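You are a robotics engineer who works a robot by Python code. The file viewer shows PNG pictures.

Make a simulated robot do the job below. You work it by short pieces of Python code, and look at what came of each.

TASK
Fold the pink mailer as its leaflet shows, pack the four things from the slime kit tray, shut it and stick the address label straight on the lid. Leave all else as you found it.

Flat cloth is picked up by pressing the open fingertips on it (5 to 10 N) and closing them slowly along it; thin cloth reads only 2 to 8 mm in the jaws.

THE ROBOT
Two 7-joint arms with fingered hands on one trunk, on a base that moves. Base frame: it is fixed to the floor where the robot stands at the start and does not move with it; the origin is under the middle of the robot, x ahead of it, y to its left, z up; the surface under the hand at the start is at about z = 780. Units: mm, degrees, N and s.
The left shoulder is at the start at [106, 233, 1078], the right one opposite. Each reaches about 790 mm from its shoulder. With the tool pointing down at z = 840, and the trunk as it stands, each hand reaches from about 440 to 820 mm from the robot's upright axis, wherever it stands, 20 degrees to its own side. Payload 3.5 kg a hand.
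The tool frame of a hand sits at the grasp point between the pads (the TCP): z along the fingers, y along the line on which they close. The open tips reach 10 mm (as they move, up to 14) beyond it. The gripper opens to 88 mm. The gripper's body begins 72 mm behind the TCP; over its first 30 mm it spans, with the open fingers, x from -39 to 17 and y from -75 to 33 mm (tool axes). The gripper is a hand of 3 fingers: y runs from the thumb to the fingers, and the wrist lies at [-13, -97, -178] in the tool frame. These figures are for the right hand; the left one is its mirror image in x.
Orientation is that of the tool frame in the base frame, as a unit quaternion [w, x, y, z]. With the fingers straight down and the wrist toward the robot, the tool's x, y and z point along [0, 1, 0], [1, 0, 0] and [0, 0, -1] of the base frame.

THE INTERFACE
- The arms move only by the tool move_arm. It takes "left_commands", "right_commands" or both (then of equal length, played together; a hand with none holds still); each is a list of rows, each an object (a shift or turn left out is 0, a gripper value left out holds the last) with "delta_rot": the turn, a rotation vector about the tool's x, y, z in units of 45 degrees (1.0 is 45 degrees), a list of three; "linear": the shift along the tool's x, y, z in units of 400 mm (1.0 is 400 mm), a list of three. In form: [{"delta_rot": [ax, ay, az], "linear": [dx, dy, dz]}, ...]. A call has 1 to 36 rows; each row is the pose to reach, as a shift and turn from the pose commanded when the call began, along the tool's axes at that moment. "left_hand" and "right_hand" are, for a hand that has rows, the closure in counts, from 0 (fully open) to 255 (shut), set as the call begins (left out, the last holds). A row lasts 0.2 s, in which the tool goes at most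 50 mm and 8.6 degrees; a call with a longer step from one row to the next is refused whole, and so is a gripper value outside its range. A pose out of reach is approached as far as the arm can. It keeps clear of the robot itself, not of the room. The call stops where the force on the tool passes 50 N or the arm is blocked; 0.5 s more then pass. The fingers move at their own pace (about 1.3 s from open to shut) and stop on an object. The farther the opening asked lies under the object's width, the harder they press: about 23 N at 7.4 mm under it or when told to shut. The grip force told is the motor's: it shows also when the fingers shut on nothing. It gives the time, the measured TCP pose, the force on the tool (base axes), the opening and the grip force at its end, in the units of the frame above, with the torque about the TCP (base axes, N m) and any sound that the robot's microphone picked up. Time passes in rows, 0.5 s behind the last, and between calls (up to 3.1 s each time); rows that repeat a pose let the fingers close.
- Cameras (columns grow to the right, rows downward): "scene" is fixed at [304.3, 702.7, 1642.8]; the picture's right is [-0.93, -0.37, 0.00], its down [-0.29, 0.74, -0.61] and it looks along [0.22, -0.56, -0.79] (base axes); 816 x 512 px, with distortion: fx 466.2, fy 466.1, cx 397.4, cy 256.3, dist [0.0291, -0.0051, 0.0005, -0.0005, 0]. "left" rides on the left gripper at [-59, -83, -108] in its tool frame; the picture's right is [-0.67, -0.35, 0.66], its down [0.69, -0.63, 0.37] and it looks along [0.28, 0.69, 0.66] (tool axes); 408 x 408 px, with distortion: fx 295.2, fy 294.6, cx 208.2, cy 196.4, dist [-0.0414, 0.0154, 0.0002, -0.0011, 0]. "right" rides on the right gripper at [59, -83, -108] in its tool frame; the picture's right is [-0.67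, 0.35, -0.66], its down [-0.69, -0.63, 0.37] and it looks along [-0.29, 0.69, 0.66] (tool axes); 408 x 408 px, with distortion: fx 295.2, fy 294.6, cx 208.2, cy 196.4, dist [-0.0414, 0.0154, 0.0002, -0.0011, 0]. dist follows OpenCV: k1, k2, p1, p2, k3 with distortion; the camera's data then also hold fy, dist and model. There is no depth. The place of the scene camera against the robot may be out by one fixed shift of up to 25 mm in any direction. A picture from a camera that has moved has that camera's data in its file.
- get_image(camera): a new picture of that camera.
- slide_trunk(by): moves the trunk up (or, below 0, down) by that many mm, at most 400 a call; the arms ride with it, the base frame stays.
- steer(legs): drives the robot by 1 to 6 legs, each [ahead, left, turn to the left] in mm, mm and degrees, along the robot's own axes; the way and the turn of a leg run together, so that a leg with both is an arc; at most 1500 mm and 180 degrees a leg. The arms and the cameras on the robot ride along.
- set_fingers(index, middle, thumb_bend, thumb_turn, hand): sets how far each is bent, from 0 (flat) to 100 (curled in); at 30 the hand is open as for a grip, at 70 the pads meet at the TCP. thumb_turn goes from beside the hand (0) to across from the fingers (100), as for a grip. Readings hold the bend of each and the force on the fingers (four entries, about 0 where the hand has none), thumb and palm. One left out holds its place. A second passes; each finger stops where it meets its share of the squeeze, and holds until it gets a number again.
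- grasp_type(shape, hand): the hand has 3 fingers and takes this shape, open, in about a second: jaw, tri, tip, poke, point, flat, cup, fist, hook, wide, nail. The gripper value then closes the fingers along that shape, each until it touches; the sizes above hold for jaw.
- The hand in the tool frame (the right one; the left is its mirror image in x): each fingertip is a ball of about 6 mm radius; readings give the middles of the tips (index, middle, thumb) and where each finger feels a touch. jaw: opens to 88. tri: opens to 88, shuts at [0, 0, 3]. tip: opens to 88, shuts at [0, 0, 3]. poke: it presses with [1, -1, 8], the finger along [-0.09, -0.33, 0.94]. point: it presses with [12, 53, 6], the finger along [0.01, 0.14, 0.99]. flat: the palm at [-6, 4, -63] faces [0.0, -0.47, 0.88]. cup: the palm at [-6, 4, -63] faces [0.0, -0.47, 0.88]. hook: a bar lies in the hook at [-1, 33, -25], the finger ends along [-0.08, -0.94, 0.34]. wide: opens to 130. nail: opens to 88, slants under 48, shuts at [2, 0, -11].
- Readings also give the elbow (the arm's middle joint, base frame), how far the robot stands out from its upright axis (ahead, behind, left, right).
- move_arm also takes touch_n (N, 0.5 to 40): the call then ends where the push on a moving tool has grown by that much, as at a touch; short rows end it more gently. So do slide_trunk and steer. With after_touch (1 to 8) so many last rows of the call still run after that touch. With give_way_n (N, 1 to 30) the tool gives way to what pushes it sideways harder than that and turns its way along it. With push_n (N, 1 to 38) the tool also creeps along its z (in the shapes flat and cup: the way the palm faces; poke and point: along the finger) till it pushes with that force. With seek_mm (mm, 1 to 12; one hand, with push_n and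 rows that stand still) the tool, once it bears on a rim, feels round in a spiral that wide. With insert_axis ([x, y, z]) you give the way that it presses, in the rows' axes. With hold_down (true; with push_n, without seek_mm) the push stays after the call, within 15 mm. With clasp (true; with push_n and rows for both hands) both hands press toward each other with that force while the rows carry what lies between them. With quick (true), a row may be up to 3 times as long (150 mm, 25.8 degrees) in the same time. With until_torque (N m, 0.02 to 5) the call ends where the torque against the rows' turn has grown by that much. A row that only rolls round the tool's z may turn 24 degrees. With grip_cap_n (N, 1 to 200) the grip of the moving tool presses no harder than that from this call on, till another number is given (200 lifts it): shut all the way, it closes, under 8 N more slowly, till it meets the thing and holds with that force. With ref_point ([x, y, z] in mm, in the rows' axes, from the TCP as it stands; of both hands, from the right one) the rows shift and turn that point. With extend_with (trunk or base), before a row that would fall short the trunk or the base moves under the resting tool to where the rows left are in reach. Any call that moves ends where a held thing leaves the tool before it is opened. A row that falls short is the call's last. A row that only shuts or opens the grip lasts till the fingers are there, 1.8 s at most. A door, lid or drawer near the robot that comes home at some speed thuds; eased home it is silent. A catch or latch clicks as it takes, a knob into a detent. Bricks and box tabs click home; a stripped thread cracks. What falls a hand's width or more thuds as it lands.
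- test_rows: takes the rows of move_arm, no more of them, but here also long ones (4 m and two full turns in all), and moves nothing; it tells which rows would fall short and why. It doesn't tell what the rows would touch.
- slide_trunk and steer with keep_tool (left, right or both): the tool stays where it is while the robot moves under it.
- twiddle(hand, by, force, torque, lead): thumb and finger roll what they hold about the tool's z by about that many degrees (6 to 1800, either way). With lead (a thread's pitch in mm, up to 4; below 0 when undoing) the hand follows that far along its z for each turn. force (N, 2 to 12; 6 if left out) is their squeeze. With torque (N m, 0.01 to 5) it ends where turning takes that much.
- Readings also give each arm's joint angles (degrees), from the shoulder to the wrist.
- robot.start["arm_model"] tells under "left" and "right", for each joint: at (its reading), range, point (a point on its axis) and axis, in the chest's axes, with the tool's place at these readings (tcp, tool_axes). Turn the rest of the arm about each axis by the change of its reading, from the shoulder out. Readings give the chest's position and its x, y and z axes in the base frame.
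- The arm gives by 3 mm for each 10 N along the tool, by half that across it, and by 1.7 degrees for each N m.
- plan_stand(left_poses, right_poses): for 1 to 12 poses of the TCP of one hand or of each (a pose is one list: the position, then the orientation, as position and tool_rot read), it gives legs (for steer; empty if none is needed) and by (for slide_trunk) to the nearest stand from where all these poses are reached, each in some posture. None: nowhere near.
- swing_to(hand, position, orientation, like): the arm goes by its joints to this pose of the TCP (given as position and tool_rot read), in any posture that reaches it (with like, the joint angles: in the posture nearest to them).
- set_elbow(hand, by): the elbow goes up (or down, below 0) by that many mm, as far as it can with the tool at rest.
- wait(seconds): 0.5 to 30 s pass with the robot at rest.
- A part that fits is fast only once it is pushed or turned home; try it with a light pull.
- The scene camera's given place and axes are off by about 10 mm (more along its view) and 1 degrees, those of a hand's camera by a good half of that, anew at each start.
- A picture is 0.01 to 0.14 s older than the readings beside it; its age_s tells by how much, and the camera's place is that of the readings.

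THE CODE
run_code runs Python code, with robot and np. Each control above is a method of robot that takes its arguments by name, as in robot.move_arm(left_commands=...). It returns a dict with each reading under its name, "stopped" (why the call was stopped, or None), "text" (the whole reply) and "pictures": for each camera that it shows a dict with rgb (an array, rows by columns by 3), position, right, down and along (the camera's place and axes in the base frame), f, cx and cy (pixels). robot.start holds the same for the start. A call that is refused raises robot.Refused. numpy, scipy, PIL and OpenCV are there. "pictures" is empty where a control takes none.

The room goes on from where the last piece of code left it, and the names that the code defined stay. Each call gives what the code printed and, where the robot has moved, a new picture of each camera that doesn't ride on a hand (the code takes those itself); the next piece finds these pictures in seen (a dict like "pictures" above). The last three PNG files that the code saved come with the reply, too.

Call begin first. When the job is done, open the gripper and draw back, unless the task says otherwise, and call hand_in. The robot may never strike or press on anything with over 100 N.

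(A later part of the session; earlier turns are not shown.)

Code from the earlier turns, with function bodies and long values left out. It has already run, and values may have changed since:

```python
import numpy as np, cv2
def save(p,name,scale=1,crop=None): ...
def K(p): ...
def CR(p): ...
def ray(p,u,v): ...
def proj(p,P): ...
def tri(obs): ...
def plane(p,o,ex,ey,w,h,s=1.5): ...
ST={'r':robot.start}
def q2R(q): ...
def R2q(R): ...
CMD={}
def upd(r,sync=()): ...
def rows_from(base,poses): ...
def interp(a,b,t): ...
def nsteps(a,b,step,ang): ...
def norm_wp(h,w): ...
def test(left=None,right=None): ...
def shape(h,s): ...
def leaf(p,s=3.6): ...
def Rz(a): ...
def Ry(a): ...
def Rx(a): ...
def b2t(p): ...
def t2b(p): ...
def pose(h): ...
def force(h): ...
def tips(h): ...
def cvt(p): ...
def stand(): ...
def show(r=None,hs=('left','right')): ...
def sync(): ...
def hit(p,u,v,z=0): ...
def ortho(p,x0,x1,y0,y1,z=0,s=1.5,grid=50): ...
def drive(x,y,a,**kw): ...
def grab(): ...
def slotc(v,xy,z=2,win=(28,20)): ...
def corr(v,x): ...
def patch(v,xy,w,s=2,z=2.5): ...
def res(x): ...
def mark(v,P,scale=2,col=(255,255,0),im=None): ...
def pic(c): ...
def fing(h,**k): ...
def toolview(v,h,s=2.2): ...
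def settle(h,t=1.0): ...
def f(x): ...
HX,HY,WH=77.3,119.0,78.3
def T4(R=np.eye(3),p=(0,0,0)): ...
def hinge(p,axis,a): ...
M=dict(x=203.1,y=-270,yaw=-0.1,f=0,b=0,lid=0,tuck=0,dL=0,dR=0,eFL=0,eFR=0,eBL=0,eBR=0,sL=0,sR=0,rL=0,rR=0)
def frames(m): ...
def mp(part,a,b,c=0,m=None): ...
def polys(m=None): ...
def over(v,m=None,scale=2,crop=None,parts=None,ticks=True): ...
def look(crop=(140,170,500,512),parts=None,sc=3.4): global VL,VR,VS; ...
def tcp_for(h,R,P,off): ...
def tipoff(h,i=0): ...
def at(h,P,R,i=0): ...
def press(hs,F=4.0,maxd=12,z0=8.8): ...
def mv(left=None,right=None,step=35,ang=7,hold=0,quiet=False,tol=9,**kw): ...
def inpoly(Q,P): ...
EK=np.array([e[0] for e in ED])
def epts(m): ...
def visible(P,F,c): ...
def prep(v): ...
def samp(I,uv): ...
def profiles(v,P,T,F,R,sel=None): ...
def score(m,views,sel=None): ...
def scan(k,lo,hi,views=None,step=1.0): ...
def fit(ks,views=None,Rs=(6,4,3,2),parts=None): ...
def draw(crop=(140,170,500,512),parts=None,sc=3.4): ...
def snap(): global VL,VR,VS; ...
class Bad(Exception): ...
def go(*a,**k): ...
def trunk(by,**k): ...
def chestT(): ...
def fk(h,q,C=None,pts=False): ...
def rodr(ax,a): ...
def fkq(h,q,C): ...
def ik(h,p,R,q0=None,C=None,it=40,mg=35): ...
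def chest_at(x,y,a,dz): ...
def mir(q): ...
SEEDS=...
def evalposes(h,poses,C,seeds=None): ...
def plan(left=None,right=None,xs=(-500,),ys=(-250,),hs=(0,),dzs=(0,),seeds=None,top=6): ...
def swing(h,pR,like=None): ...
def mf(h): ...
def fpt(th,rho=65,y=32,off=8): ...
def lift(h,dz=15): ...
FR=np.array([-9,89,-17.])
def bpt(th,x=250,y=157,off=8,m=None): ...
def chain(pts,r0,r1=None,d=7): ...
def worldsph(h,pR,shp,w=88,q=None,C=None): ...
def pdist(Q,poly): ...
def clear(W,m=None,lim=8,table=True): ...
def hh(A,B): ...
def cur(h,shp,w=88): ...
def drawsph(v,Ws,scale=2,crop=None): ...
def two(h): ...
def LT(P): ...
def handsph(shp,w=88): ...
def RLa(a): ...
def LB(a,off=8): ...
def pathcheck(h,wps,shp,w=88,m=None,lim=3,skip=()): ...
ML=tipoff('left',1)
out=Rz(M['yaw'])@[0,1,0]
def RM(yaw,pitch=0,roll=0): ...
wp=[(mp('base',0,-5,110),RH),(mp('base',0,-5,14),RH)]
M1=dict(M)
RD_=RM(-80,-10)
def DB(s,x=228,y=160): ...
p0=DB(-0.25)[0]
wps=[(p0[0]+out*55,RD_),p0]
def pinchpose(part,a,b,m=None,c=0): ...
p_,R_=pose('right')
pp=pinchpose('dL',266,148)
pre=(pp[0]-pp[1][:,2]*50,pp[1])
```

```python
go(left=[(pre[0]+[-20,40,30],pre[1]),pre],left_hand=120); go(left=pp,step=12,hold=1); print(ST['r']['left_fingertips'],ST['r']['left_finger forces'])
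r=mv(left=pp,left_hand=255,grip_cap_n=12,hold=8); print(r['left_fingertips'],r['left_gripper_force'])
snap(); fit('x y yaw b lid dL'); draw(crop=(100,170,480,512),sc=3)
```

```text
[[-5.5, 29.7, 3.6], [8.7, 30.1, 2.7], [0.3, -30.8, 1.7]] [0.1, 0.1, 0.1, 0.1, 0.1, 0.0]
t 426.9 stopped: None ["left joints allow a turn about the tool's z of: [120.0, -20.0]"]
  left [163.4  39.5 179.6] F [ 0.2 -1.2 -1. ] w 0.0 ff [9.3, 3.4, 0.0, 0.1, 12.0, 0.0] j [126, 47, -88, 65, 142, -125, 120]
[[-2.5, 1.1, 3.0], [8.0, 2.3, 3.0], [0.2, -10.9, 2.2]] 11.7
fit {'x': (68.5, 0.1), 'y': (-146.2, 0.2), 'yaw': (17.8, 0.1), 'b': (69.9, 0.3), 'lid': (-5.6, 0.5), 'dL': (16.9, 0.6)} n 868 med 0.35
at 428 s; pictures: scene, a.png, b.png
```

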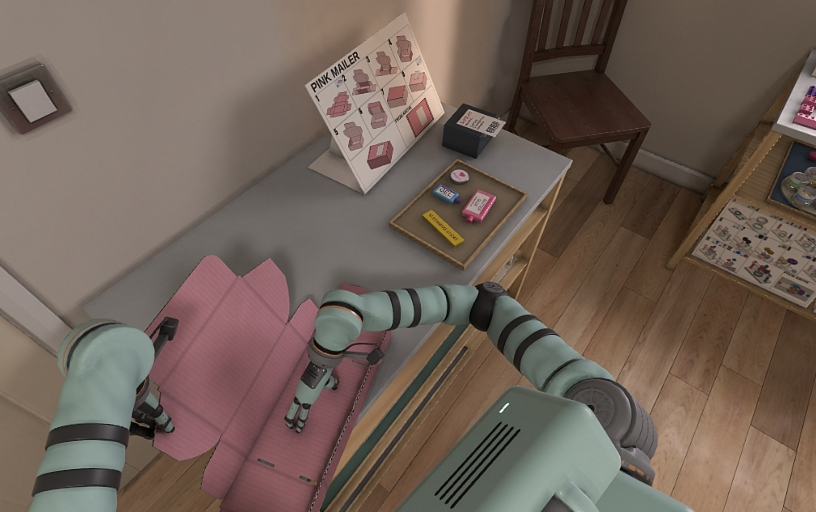

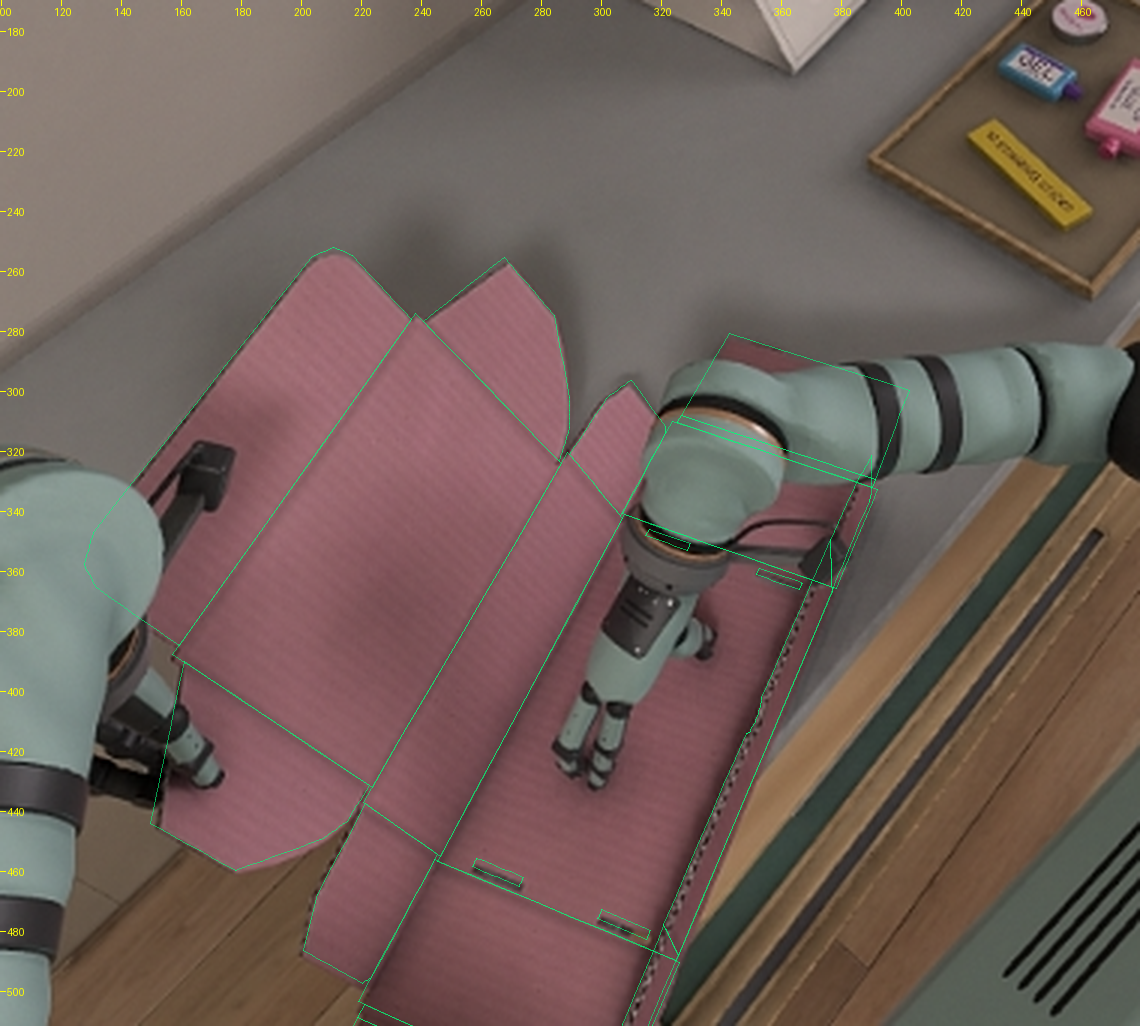

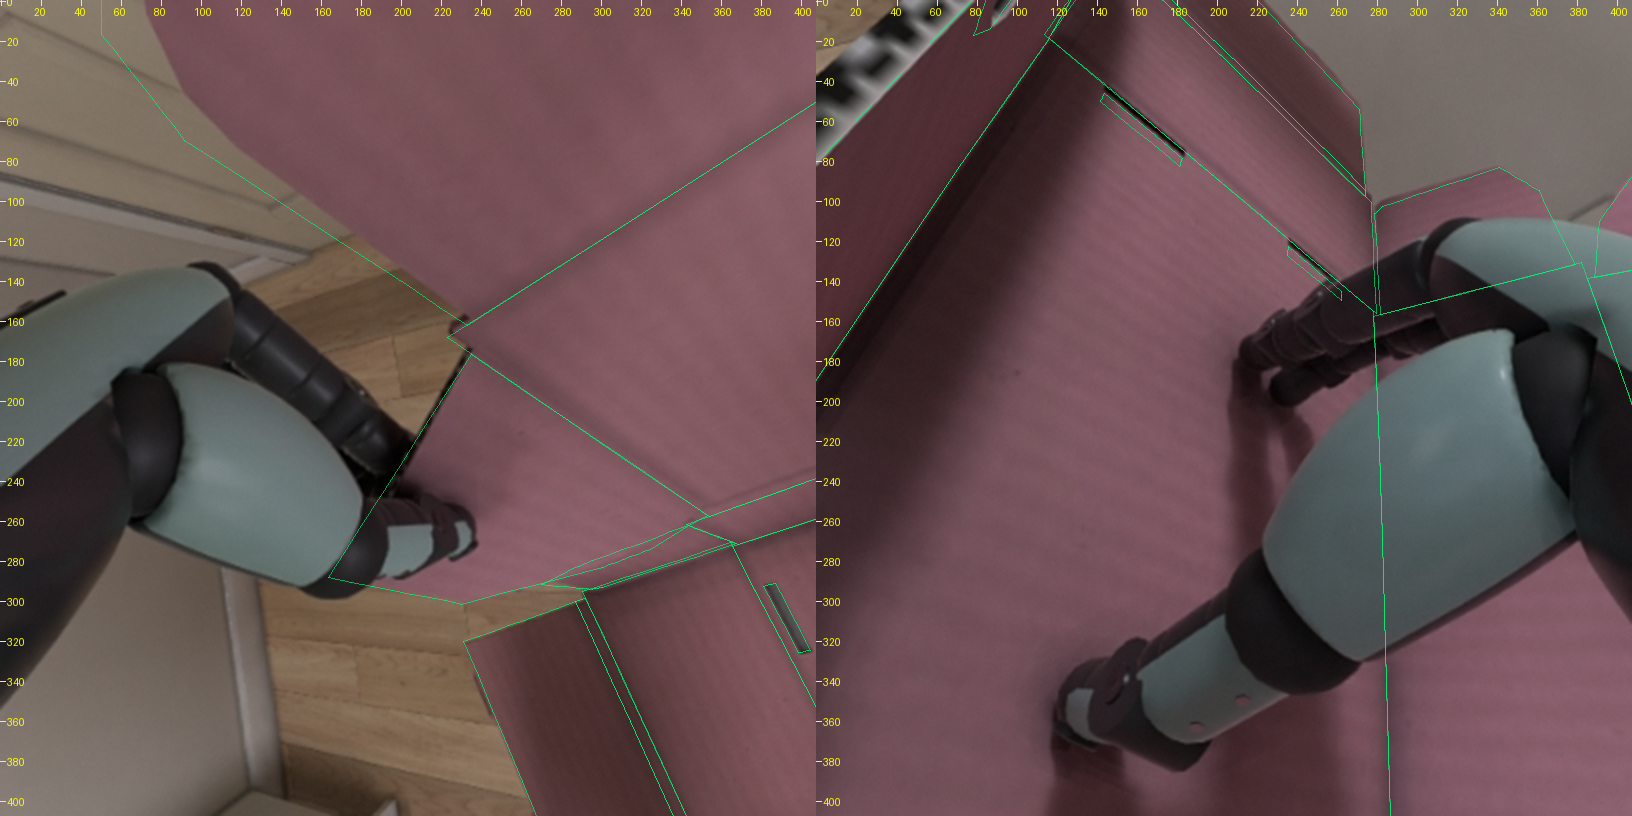

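```python
def about(pR,P,axis,a):
    Rr=rodr(np.array(axis)/np.linalg.norm(axis),np.radians(a)); return (P+Rr@(pR[0]-P),Rr@pR[1])
F=frames(M)['lid']; P=mp('lid',250,107.7); ax=F[:3,0]; s0=CMD['left']
r=mv(left=[about(s0,P,ax,a) for a in np.linspace(0,-42,12)[1:]],grip_cap_n=22,hold=2); print(r['left_fingertips'],r['left_torque'])
snap(); M['dL']=-15; scan('dL',-30,17); fit('x y yaw b lid dL'); save(np.hstack([over(VL),over(VS,scale=2.4,crop=(100,172,440,512))]),'c.png')
go(left=[about(s0,P,ax,a) for a in np.linspace(-42,-25,5)[1:]],hold=1)
go(left=CMD['left'],left_hand=110,hold=4)
snap(); M['dL']=-3; scan('dL',-20,17); fit('x y yaw b lid dL'); draw(crop=(100,170,480,512),sc=3)
```

```text
t 432.4 stopped: None ["left joints allow a turn about the tool's z of: [60.0, -70.0]"]
  left [189.7  46.1 166.5] F [0.1 2.6 0.7] w 0.0 ff [15.9, 4.3, 0.0, 0.0, 20.5, 0.1] j [111, 52, -65, 65, 129, -108, 71]
[[-6.4, 1.4, 2.8], [8.7, 0.7, 2.1], [-0.4, -8.5, 2.3]] [-0.02, -0.01, 0.03]
scan dL [(-22.0, 7.4), (-13.0, 5.2), (5.0, -2.5)]
fit {'x': (68.4, 0.1), 'y': (-145.1, 0.2), 'yaw': (17.4, 0.1), 'b': (67.8, 0.3), 'lid': (-2.9, 0.4), 'dL': (-18.5, 0.7)} n 803 med 0.28
scan dL [(-1.0, 11.8), (-14.0, 2.9)]
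fit {'x': (68.3, 0.1), 'y': (-145.1, 0.2), 'yaw': (17.5, 0.1), 'b': (68.4, 0.3), 'lid': (-3.5, 0.4), 'dL': (-2.4, 0.8)} n 831 med 0.3
at 440 s; pictures: scene, c.png, a.png, b.png
```

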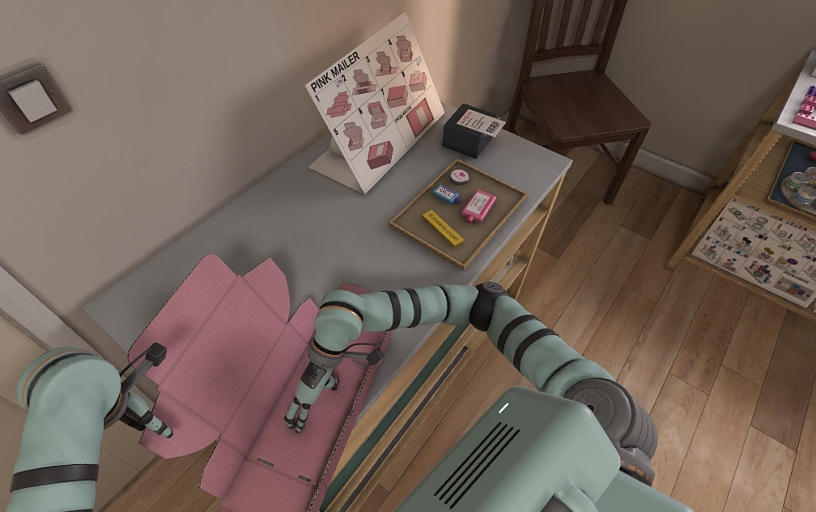

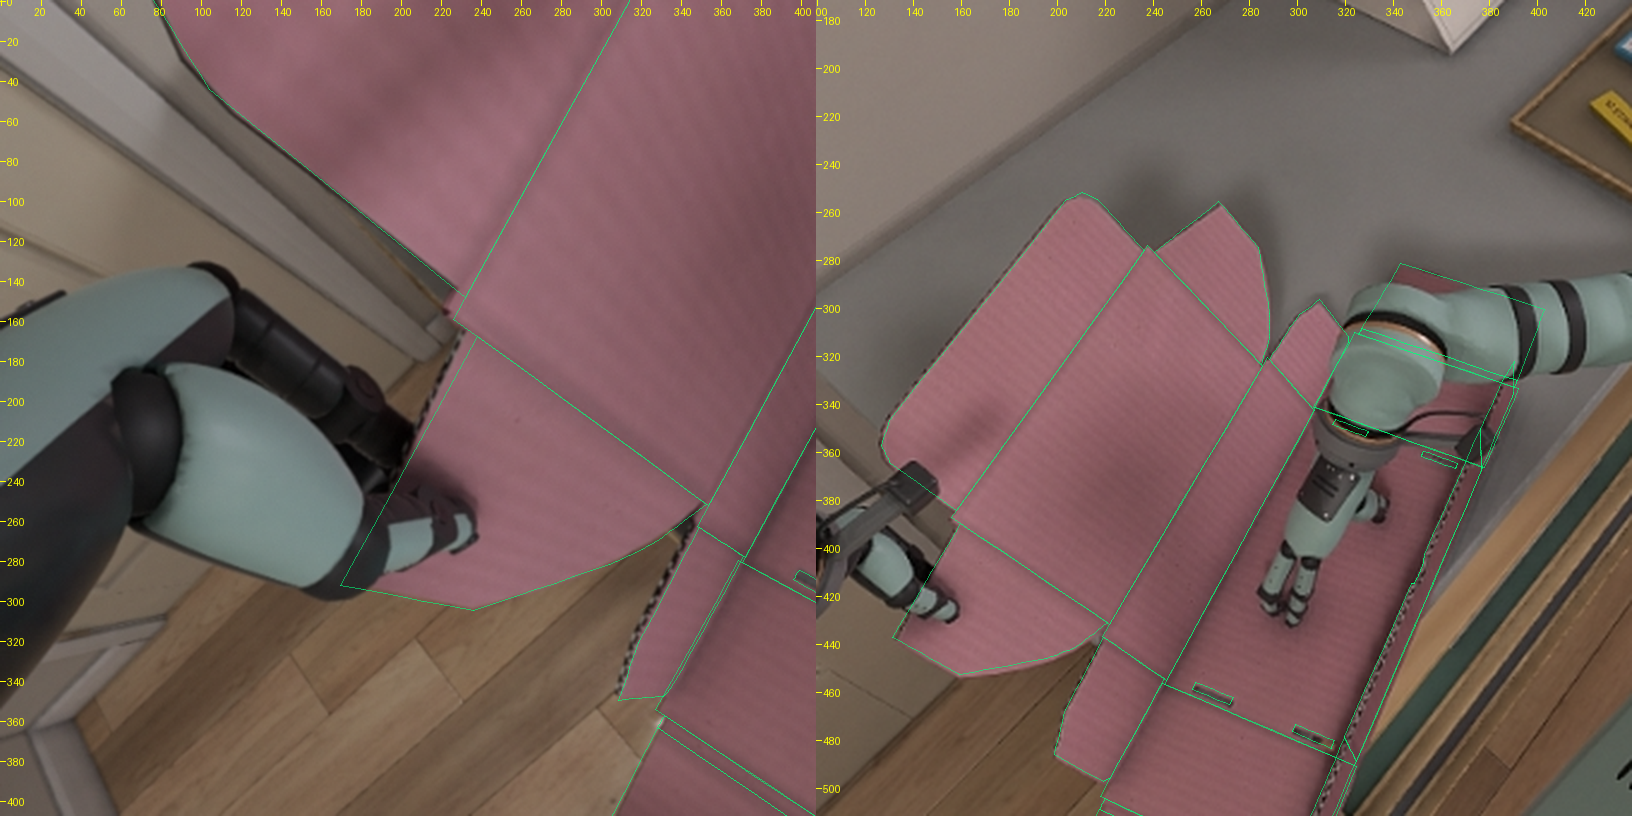

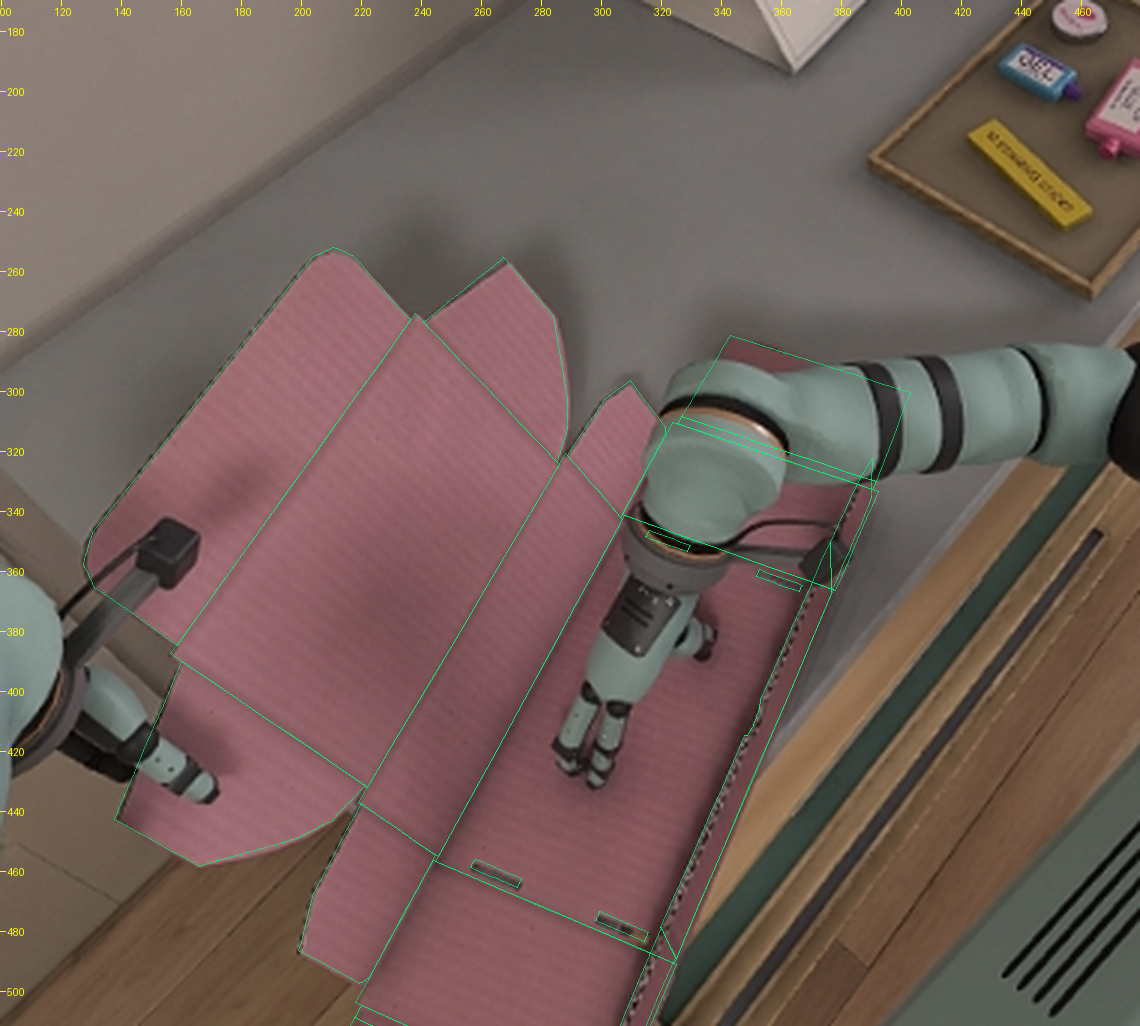

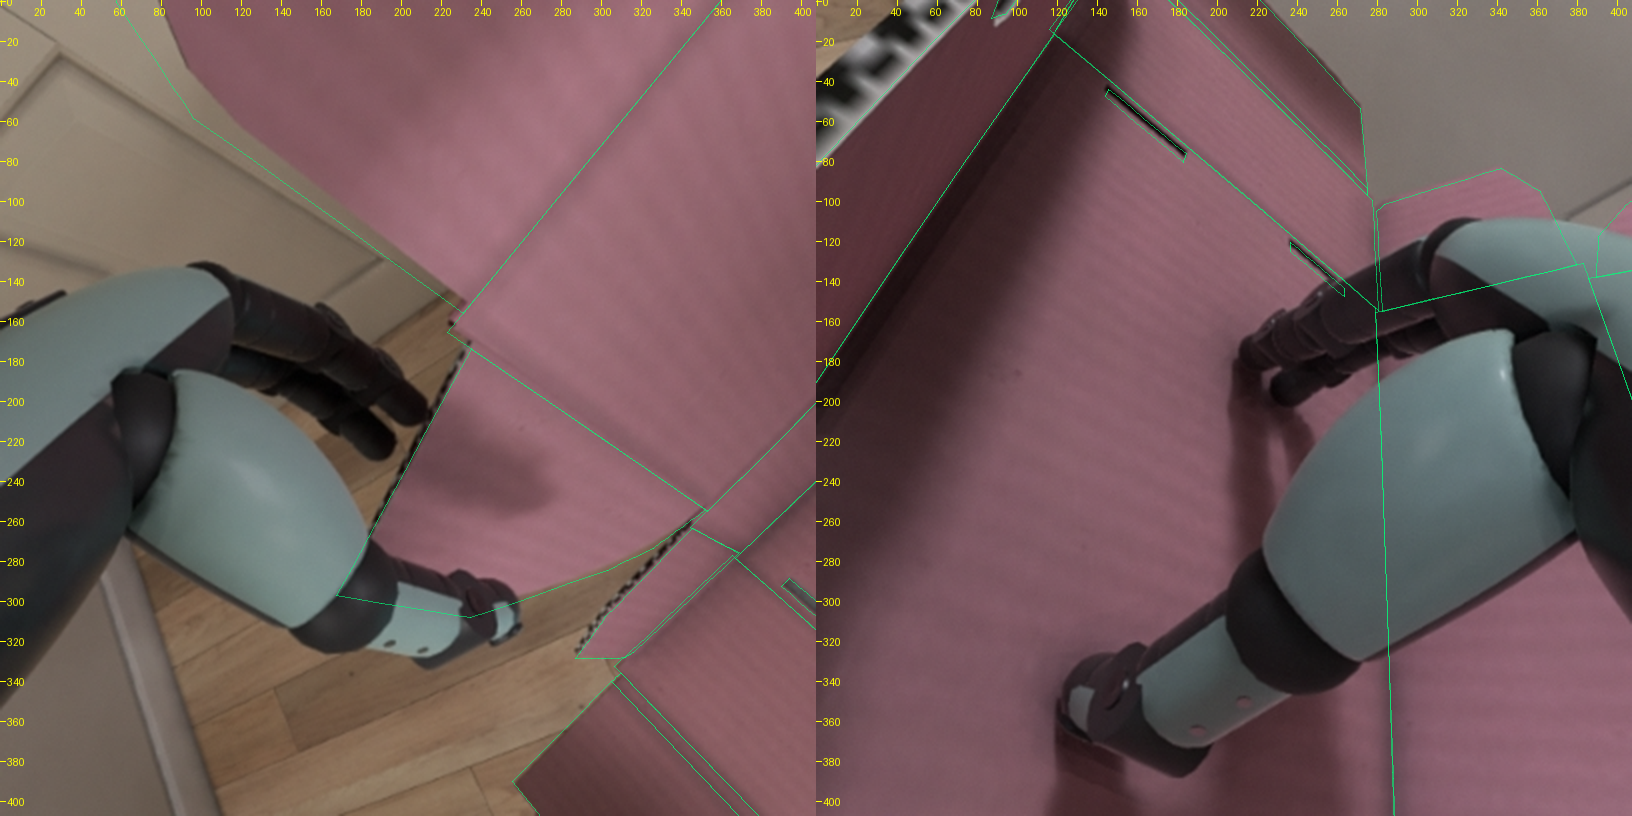

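```python
c=CMD['left']; go(left=[(c[0]-c[1][:,2]*45,None),(c[0]-c[1][:,2]*45+out*110,None)],grip_cap_n=200)
go(left=(CMD['left'][0]+[-20,30,-20],RM(-80,-10)),left_hand=0)
fing('left',index=0,middle=0,thumb_bend=32,thumb_turn=100)
p_,R_=pose('right'); go(right=[(p_+[0,0,20],None),(mp('base',-15,-150,135),RM(76))],step=25)
shape('right','flat'); settle('right',2); settle('left',.5)
IL=tipoff('left',0)
def RLa(a): return RM(np.interp(a,[90,125],[-104,-112]),np.interp(a,[50,100,130],[-28,-8,2]))
def LB(a,off=8):
    x=np.interp(a,[85,130],[315,250]); lid=np.interp(a,[62,85],[-3,9])
    return (tcp_for('left',RLa(a),mp('lid',x,np.interp(a,[90,130],[5,20]),-off,{**M,'b':a,'lid':lid}),IL),RLa(a))
RRh=RM(80,-8); H=(tcp_for('right',RRh,mp('base',5,-62,7),FR),RRh)
for a in (56,68,90,100,110,120,130):
    pl=LB(a); m={**M,'b':max(a,68),'lid':np.interp(a,[62,85],[-3,9])}
    print(a,clear(worldsph('left',pl,'two'),m),[c for c in clear(worldsph('right',H,'flat'),m) if c[0] not in('idx','mid','thumb')])
o=plan([LB(56),LB(90),LB(130)],[H],xs=(-430,-470),ys=(-170,-100),hs=(-22,-10),dzs=(-50,),seeds=SEEDS[:3],top=6)
```

```text
left bend [8.0, 0.0, 32.0, 100.0] tips [[-9.6, 72.1, -10.7], [8.9, 89.1, -16.7], [-0.5, -48.0, 1.5]] ff [0.0, 0.1, 0.0, 0.1, 0.0, 0.2] None
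right flat [1.0, 0.0, 32.0, 0.0] [[10.0, 78.1, -16.8], [-10.3, 88.6, -15.5], [34.0, 46.3, -39.3]] 0.0
left fingers [0.0, 0.0, 32.0, 100.0] [[-9.8, 81.1, -21.3], [8.9, 89.1, -16.7], [-0.1, -48.8, 1.9]] 117.1
56 [] []
68 [('palm', 'tuck', 7), ('idx', 'lid', 4), ('idx', 'tuck', 3)] []
90 [('idx', 'lid', 1), ('idx', 'tuck', 1)] []
100 [('idx', 'lid', 1)] []
110 [('idx', 'lid', 0)] []
120 [('idx', 'lid', 0)] []
130 [('idx', 'lid', 0), ('mid', 'lid', 6)] []
25 (-430, -100, -10, -50) {'left': (25, [80, 42, -7, 49, 131, -109, -29], [67, 56, -23, 119, 129, -106, 19]), 'right': (61, [89, 55, -78, 81, -67, 72, 82], [89, 55, -78, 81, -67, 72, 82])}
22 (-430, -170, -10, -50) {'left': (22, [80, 44, 5, 42, 131, -124, -27], [56, 63, -10, 121, 137, -111, 13]), 'right': (62, [92, 47, -79, 82, -68, 65, 92], [92, 47, -79, 82, -68, 65, 92])}
18 (-470, -100, -22, -50) {'left': (24, [73, 52, 7, 45, 131, -117, -28], [49, 66, -3, 120, 134, -110, 17]), 'right': (18, [100, 21, -82, 38, -69, 91, 61], [100, 21, -82, 38, -69, 91, 61])}
16 (-430, -170, -22, -50) {'left': (16, [60, 55, 21, 58, 139, -130, -16], [24, 78, 18, 128, 141, -101, 6]), 'right': (42, [98, 25, -80, 62, -69, 75, 82], [98, 25, -80, 62, -69, 75, 82])}
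15 (-430, -100, -22, -50) {'left': (15, [61, 54, 9, 65, 135, -112, -20], [46, 69, -2, 129, 133, -105, 20]), 'right': (41, [106, 33, -98, 61, -47, 73, 67], [106, 33, -98, 61, -47, 73, 67])}
14 (-470, -170, -22, -50) {'left': (14, [75, 56, 16, 34, 132, -131, -28], [33, 74, 11, 119, 141, -109, 6]), 'right': (19, [101, 15, -81, 39, -68, 85, 69], [101, 15, -81, 39, -68, 85, 69])}
at 455 s; pictures: scene
```

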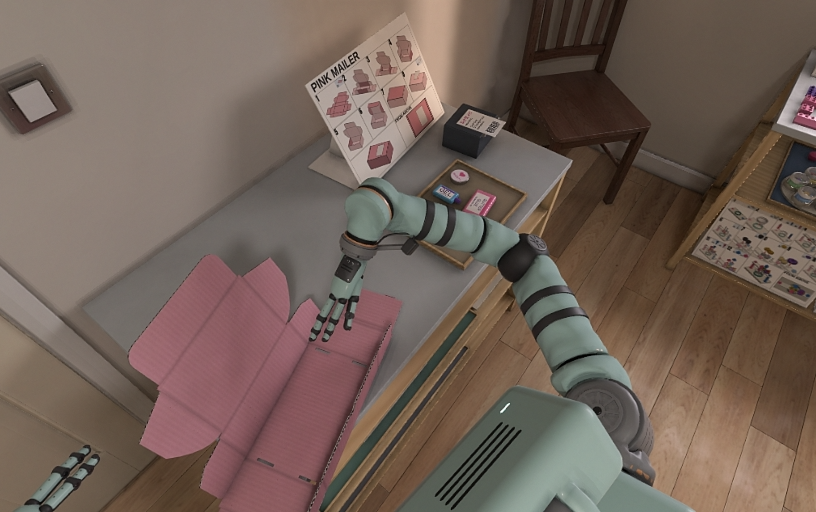

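```python
drive(-435,-110,-11,keep_tool='both'); show()
IL=tipoff('left',0)
wp=[(H[0]+[0,0,90],RRh),(H[0]+[0,0,8],RRh)]
w=pathcheck('right',wp,'flat',skip=('idx','mid'))
p0=LB(56); wl=[(p0[0]+out*170,p0[1]),p0]
w2_=pathcheck('left',wl,'two')
assert not w and not w2_
go(right=wp,step=25,hold=1); press(['right'],F=14,maxd=30)
go(left=wl,step=25)
snap(); fit('x y yaw b lid dL')
```

```text
stand [-434.6 -108.3   -8. ] None
t 457.6 stopped: None ['cut short: leg 2']
  left [145.5 183.9 194.5] F [-0.7 -0.9 -0.4] w 117.3 ff [0.0, 0.0, 0.0, 0.0, 0.0, 0.0] j [45, 105, -13, 95, 158, -76, -23]
  right [ 101.  -291.7  137.8] F [ 0.1 -0.4  0.6] w 0.0 ff [0.0, 0.0, 0.0, 0.1, 0.0, 0.0] j [89, 53, -39, 88, -105, 109, 100]
path right margin 56 {}
path left margin 16 {}
press right [  94.  -288.9  -32.4] [  74.7 -213.9    8.6] [ 0.6 -2.8 11.4]
fit {'x': (67.4, 0.1), 'y': (-144.7, 0.2), 'yaw': (17.5, 0.0), 'b': (67.2, 0.3), 'lid': (-2.3, 0.4), 'dL': (1.0, 1.0)} n 1085 med 0.26
at 472 s; pictures: scene
```

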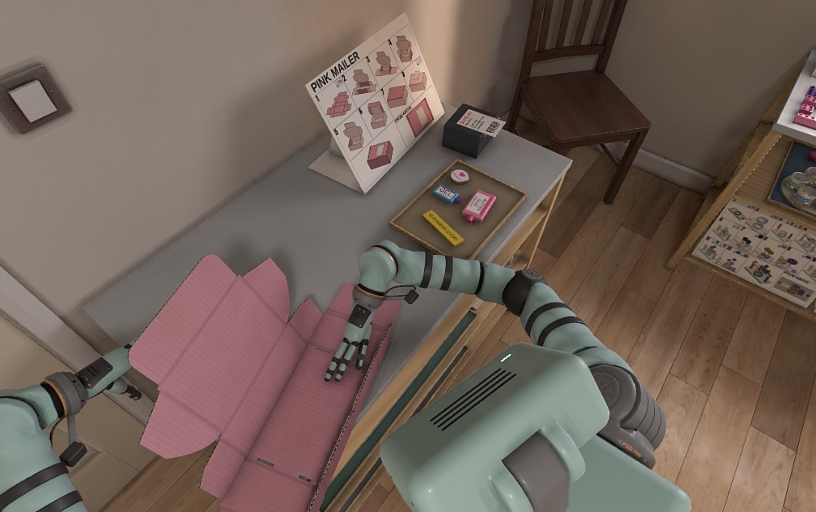

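```python
def overb(a1,a0):
    go(left=[LB(a) for a in np.linspace(a0,a1,int((a1-a0)/2.5))[1:]],hold=2); print(mf('left'),ST['r']['left_finger forces'])
    snap(); M.update(b=a1-1,lid=11); fit('x y yaw b lid')
    go(left=[LB(a) for a in np.linspace(a1,70,18)[1:]],hold=2)
    snap(); M.update(b=a1-38,lid=2)
    best=max(((score({**M,'b':b,'lid':l},[VS,VL],np.isin(EK,['b','eBL','eBR','lid','dL','dR','tuck'])),b,l) for b in range(76,96) for l in (-2,1,4)))
    print(best); M.update(b=best[1],lid=best[2]); fit('x y yaw b lid dL dR tuck')
overb(122,56); draw(crop=(100,170,480,512),sc=3)
```

```text
[0.5 0.1 0.6] [1.0, 0.0, 0.0, 0.1, 0.0, 0.0]
fit {'x': (66.1, 0.1), 'y': (-142.3, 0.3), 'yaw': (17.7, 0.0), 'b': (120.7, 0.2), 'lid': (12.1, 0.3)} n 822 med 0.38
(np.float32(94.16026), 91, 1)
fit {'x': (67.0, 0.1), 'y': (-144.4, 0.2), 'yaw': (17.7, 0.0), 'b': (90.7, 0.3), 'lid': (2.0, 0.5), 'dL': (-1.5, 0.7), 'dR': (0.0, 0.8), 'tuck': (1.8, 0.7)} n 1034 med 0.32
at 483 s; pictures: scene, a.png, b.png
```

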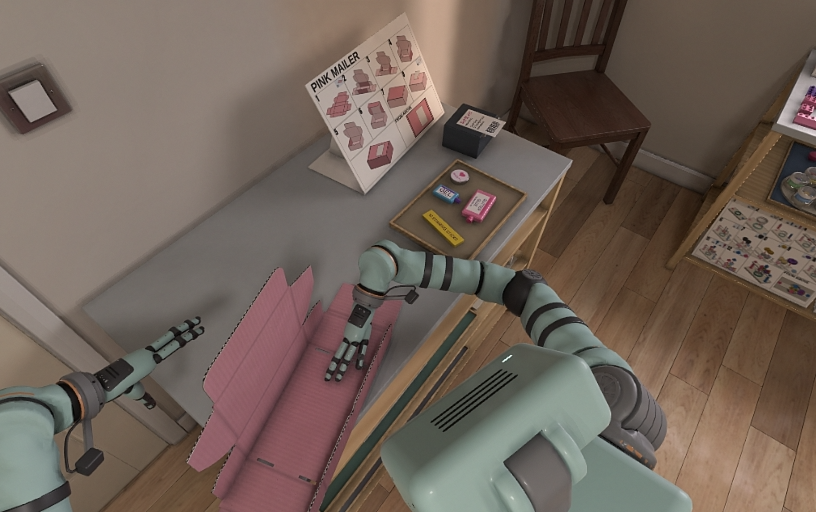

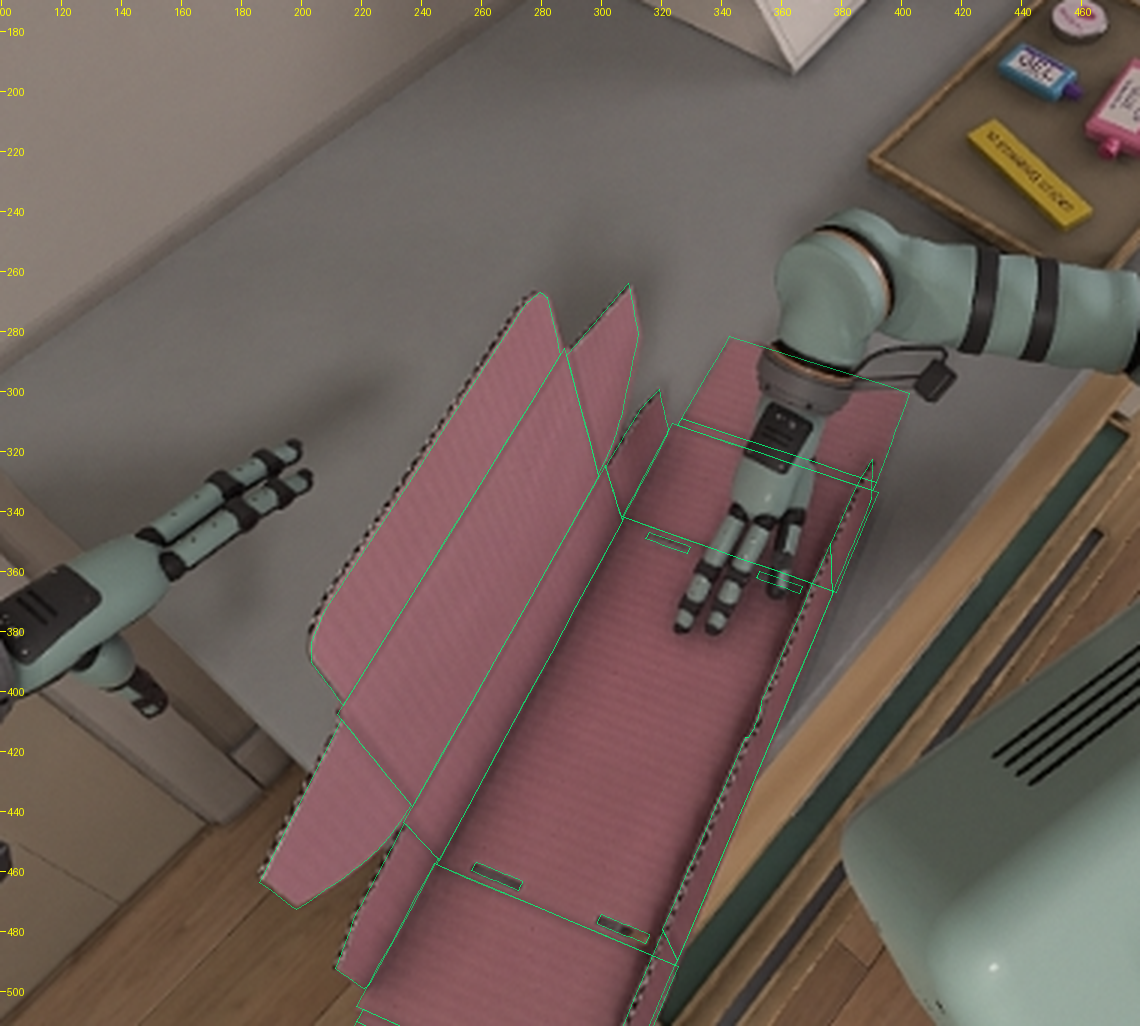

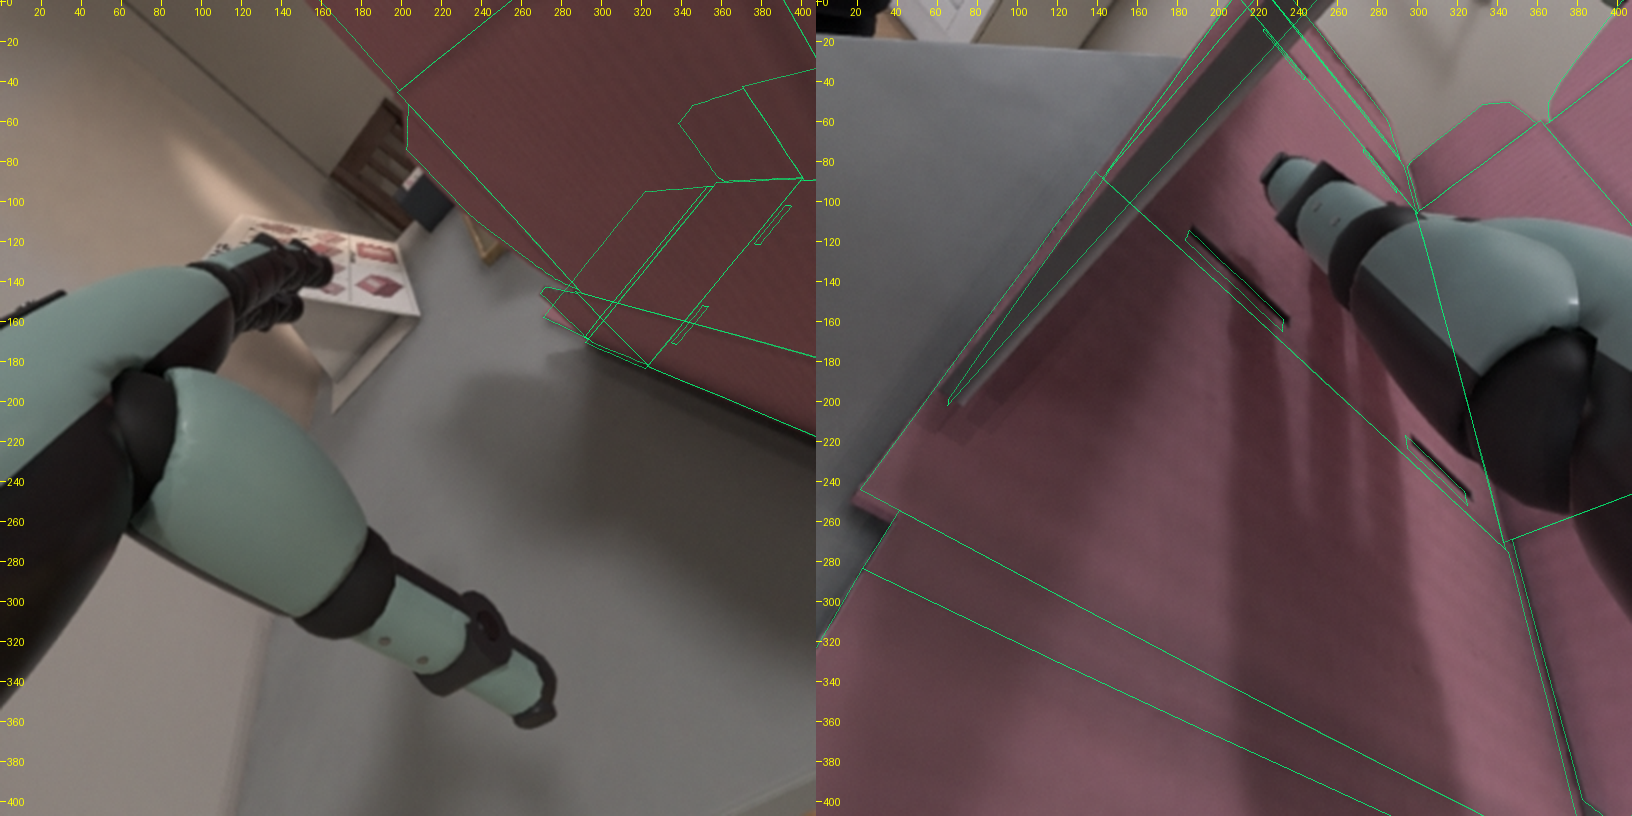

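```python
ML=tipoff('left',1); IL=tipoff('left',0)
def earpose(h,e,phi,pitch=10,r=54,z=32,yaw=None,off=8.5):
    sg=1 if e[-1]=='L' else -1; fb=1 if e[1]=='B' else -1
    yaw=(-90*sg if yaw is None else yaw); R_=RM(yaw,pitch); m={**M,e:phi}
    P=mp(e,fb*(HX+z),sg*(116.2+r),-off,m); n=-frames(m)[e][:3,2]
    T=[tipoff(h,0),tipoff(h,1)]; mid=(T[0]+T[1])/2
    # the tip that leads toward the ear is put on the contact point
    d=[(R_@t)@n for t in T]; wgt=1/(1+np.exp((d[0]-d[1])/2)); ref=T[0]*wgt+T[1]*(1-wgt)
    p_=P-R_@ref; p_+=n*((R_@ref)@n-min(d))
    return (p_,R_),m
RH=RM(72,-1.5); HJ=(mp('base',0,-8,9),RH); WR=worldsph('right',HJ,'jaw')
for e in ('eBL','eFL'):
    for phi in (-15,0,30,60,90,110,128):
        pR,m=earpose('left',e,phi); m[e]=max(phi,0); W=worldsph('left',pR,'two'); print(e,phi,clear(W,m),hh(W,WR),[c for c in clear(WR,m) if c[1][0]=='e'])
o=plan([earpose('left','eBL',-15)[0],earpose('left','eBL',128)[0],earpose('left','eFL',-15)[0],earpose('left','eFL',128)[0]],[HJ],xs=(-480,-540),ys=(-220,-120),hs=(-5,10),dzs=(-50,),seeds=SEEDS[:3],top=4)
```

```text
eBL -15 [] (np.float64(139.0), 'idx', 'mid') []
eBL 0 [('idx', 'eBL', 2)] (np.float64(137.0), 'idx', 'mid') []
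eBL 30 [('idx', 'eBL', 2)] (np.float64(122.0), 'mid', 'mid') []
eBL 60 [('idx', 'eBL', 2), ('mid', 'eBL', 4)] (np.float64(99.0), 'mid', 'idx') []
eBL 90 [('mid', 'eBL', 1)] (np.float64(74.0), 'mid', 'idx') []
eBL 110 [('mid', 'eBL', 1)] (np.float64(55.0), 'mid', 'idx') []
eBL 128 [('mid', 'eBL', 1)] (np.float64(41.0), 'mid', 'idx') []
eFL -15 [] (np.float64(154.0), 'mid', 'idx') []
eFL 0 [('mid', 'eFL', 0)] (np.float64(149.0), 'mid', 'idx') []
eFL 30 [('mid', 'eFL', 1)] (np.float64(132.0), 'mid', 'idx') []
eFL 60 [('mid', 'eFL', 1)] (np.float64(107.0), 'mid', 'idx') []
eFL 90 [('mid', 'eFL', 1)] (np.float64(79.0), 'mid', 'idx') []
eFL 110 [('idx', 'eFL', 3), ('mid', 'eFL', 1)] (np.float64(56.0), 'mid', 'idx') []
eFL 128 [('idx', 'eFL', 2), ('mid', 'eFL', 7)] (np.float64(35.0), 'mid', 'idx') []
23 (-540, -120, 10, -50) {'left': (23, [88, 37, -45, 54, 119, -101, -21], [83, 41, -50, 92, 112, -94, 8]), 'right': (57, [98, 63, -86, 87, -69, 55, 115], [98, 63, -86, 87, -69, 55, 115])}
22 (-540, -220, 10, -50) {'left': (22, [91, 44, -50, 42, 129, -102, -36], [81, 56, -52, 92, 121, -89, -6]), 'right': (48, [104, 48, -90, 78, -69, 50, 124], [104, 48, -90, 78, -69, 50, 124])}
17 (-540, -220, -5, -50) {'left': (17, [67, 70, -35, 67, 131, -101, -28], [55, 77, -29, 107, 122, -88, -3]), 'right': (28, [106, 18, -84, 48, -71, 65, 107], [106, 18, -84, 48, -71, 65, 107])}
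14 (-480, -220, 10, -50) {'left': (14, [78, 55, -42, 70, 127, -102, -23], [72, 61, -44, 108, 119, -92, 3]), 'right': (36, [70, 37, -38, 94, -128, 89, 131], [70, 37, -38, 94, -128, 89, 131])}
at 483 s; pictures: none, as the robot has not moved
```

```python
go(left=(CMD['left'][0]+out*190+[-20,0,-20],RM(-90,0)))
p_,R_=pose('right'); go(right=[(p_+[0,0,20],None),(mp('base',-15,-150,135),RM(74))],step=25)
shape('right','jaw'); settle('right',2)
r=robot.steer(legs=[[0,0,16]],keep_tool='right'); upd(r); sync()
drive(-530,-150,8,keep_tool='right'); show()
def hold_jaw(h,x=0,y=-8,yaw=72,F=15):
    R_=RM(yaw,-1.5); wp=[(mp('base',x,y,110),R_),(mp('base',x,y,14),R_)]
    w=pathcheck(h,wp,'jaw',lim=3); w={k:v for k,v in w.items() if k[1] not in('base','table')}
    assert not w
    go(**{h:wp},step=25,hold=1); press([h],F=F,maxd=18); print(ST['r'][h+'_finger forces'])
hold_jaw('right')
p0=earpose('left','eBL',-18)[0]; wl=[(p0[0]+out*80+[0,0,40],p0[1]),(p0[0]+out*40,p0[1]),p0]
pathcheck('left',wl,'two')
```

```text
right jaw [31.0, 30.0, 30.0, 97.0] [[5.3, 48.9, 2.5], [-9.3, 49.4, 4.1], [1.0, -50.8, 1.1]] 85.7
stand [-529.7 -145.8    7.9] None
t 496.2 stopped: None []
  left [-51.8 269.4 155.6] F [0.4 0.1 0.5] w 117.0 ff [0.1, 0.0, 0.0, 0.0, 0.0, 0.1] j [55, 85, -9, 95, 145, -103, -5]
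  right [  98.9 -290.   138.4] F [ 0.6 -0.9  0.4] w 85.7 ff [0.0, 0.0, 0.1, 0.0, 0.0, 0.1] j [84, 64, -36, 79, -105, 108, 97]
path right margin 48 {}
press right [  69.4 -152.     3.6] [  65.1 -102.3    9.4] [ 0.4 -2.2 12.7]
[0.0, 6.4, 0.1, 0.0, 6.2, 0.0]
path left margin 22 {}
at 504 s; pictures: scene
```

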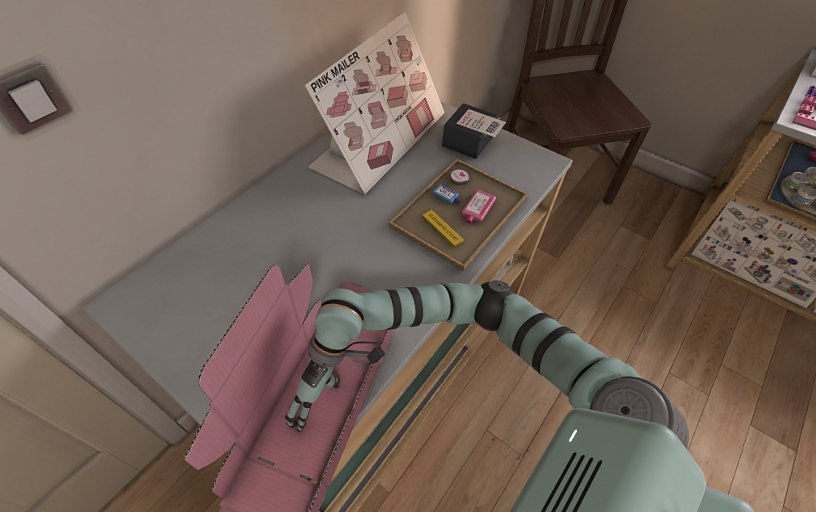

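```python
def foldear(h,e,a1,a0=-18,back=70,**k):
    go(**{h:[earpose(h,e,a,**k)[0] for a in np.linspace(a0,a1,int((a1-a0)/5)+1)[1:]]},hold=2); print(mf(h),ST['r'][h+'_finger forces'])
    snap(); M[e]=a1; fit('x y yaw b lid f '+e); top=M[e]
    go(**{h:[earpose(h,e,a,**k)[0] for a in np.linspace(a1,back,8)[1:]]},hold=1)
    snap(); scan(e,back+2,a1-10); fit('x y yaw b lid f '+e); print(e,'top',top,'rest',M[e])
snap(); fit('x y yaw b lid f')
p0=earpose('left','eBL',-18)[0]; wl=[(p0[0]+out*80+[0,0,40],p0[1]),(p0[0]+out*40,p0[1]),p0]
go(left=wl,step=25)
foldear('left','eBL',122); draw(crop=(140,250,440,512),sc=4)
```

```text
fit {'x': (68.8, 0.2), 'y': (-145.6, 0.2), 'yaw': (17.0, 0.1), 'b': (91.7, 0.3), 'lid': (-1.1, 0.4), 'f': (88.9, 0.3)} n 1186 med 0.34
[-0.5  0.2 -0.2] [0.1, 0.7, 0.0, 0.0, 0.1, 0.0]
fit {'x': (68.4, 0.1), 'y': (-147.6, 0.3), 'yaw': (17.2, 0.1), 'b': (80.6, 0.4), 'lid': (14.3, 0.6), 'f': (89.0, 0.1), 'eBL': (119.8, 0.7)} n 780 med 0.38
scan eBL [(83.0, 20.4)]
fit {'x': (68.4, 0.1), 'y': (-147.5, 0.2), 'yaw': (17.3, 0.1), 'b': (78.5, 0.3), 'lid': (17.0, 0.5), 'f': (89.0, 0.1), 'eBL': (85.5, 0.5)} n 801 med 0.35
eBL top 119.8 rest 85.5
at 522 s; pictures: scene, a.png, b.png
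```

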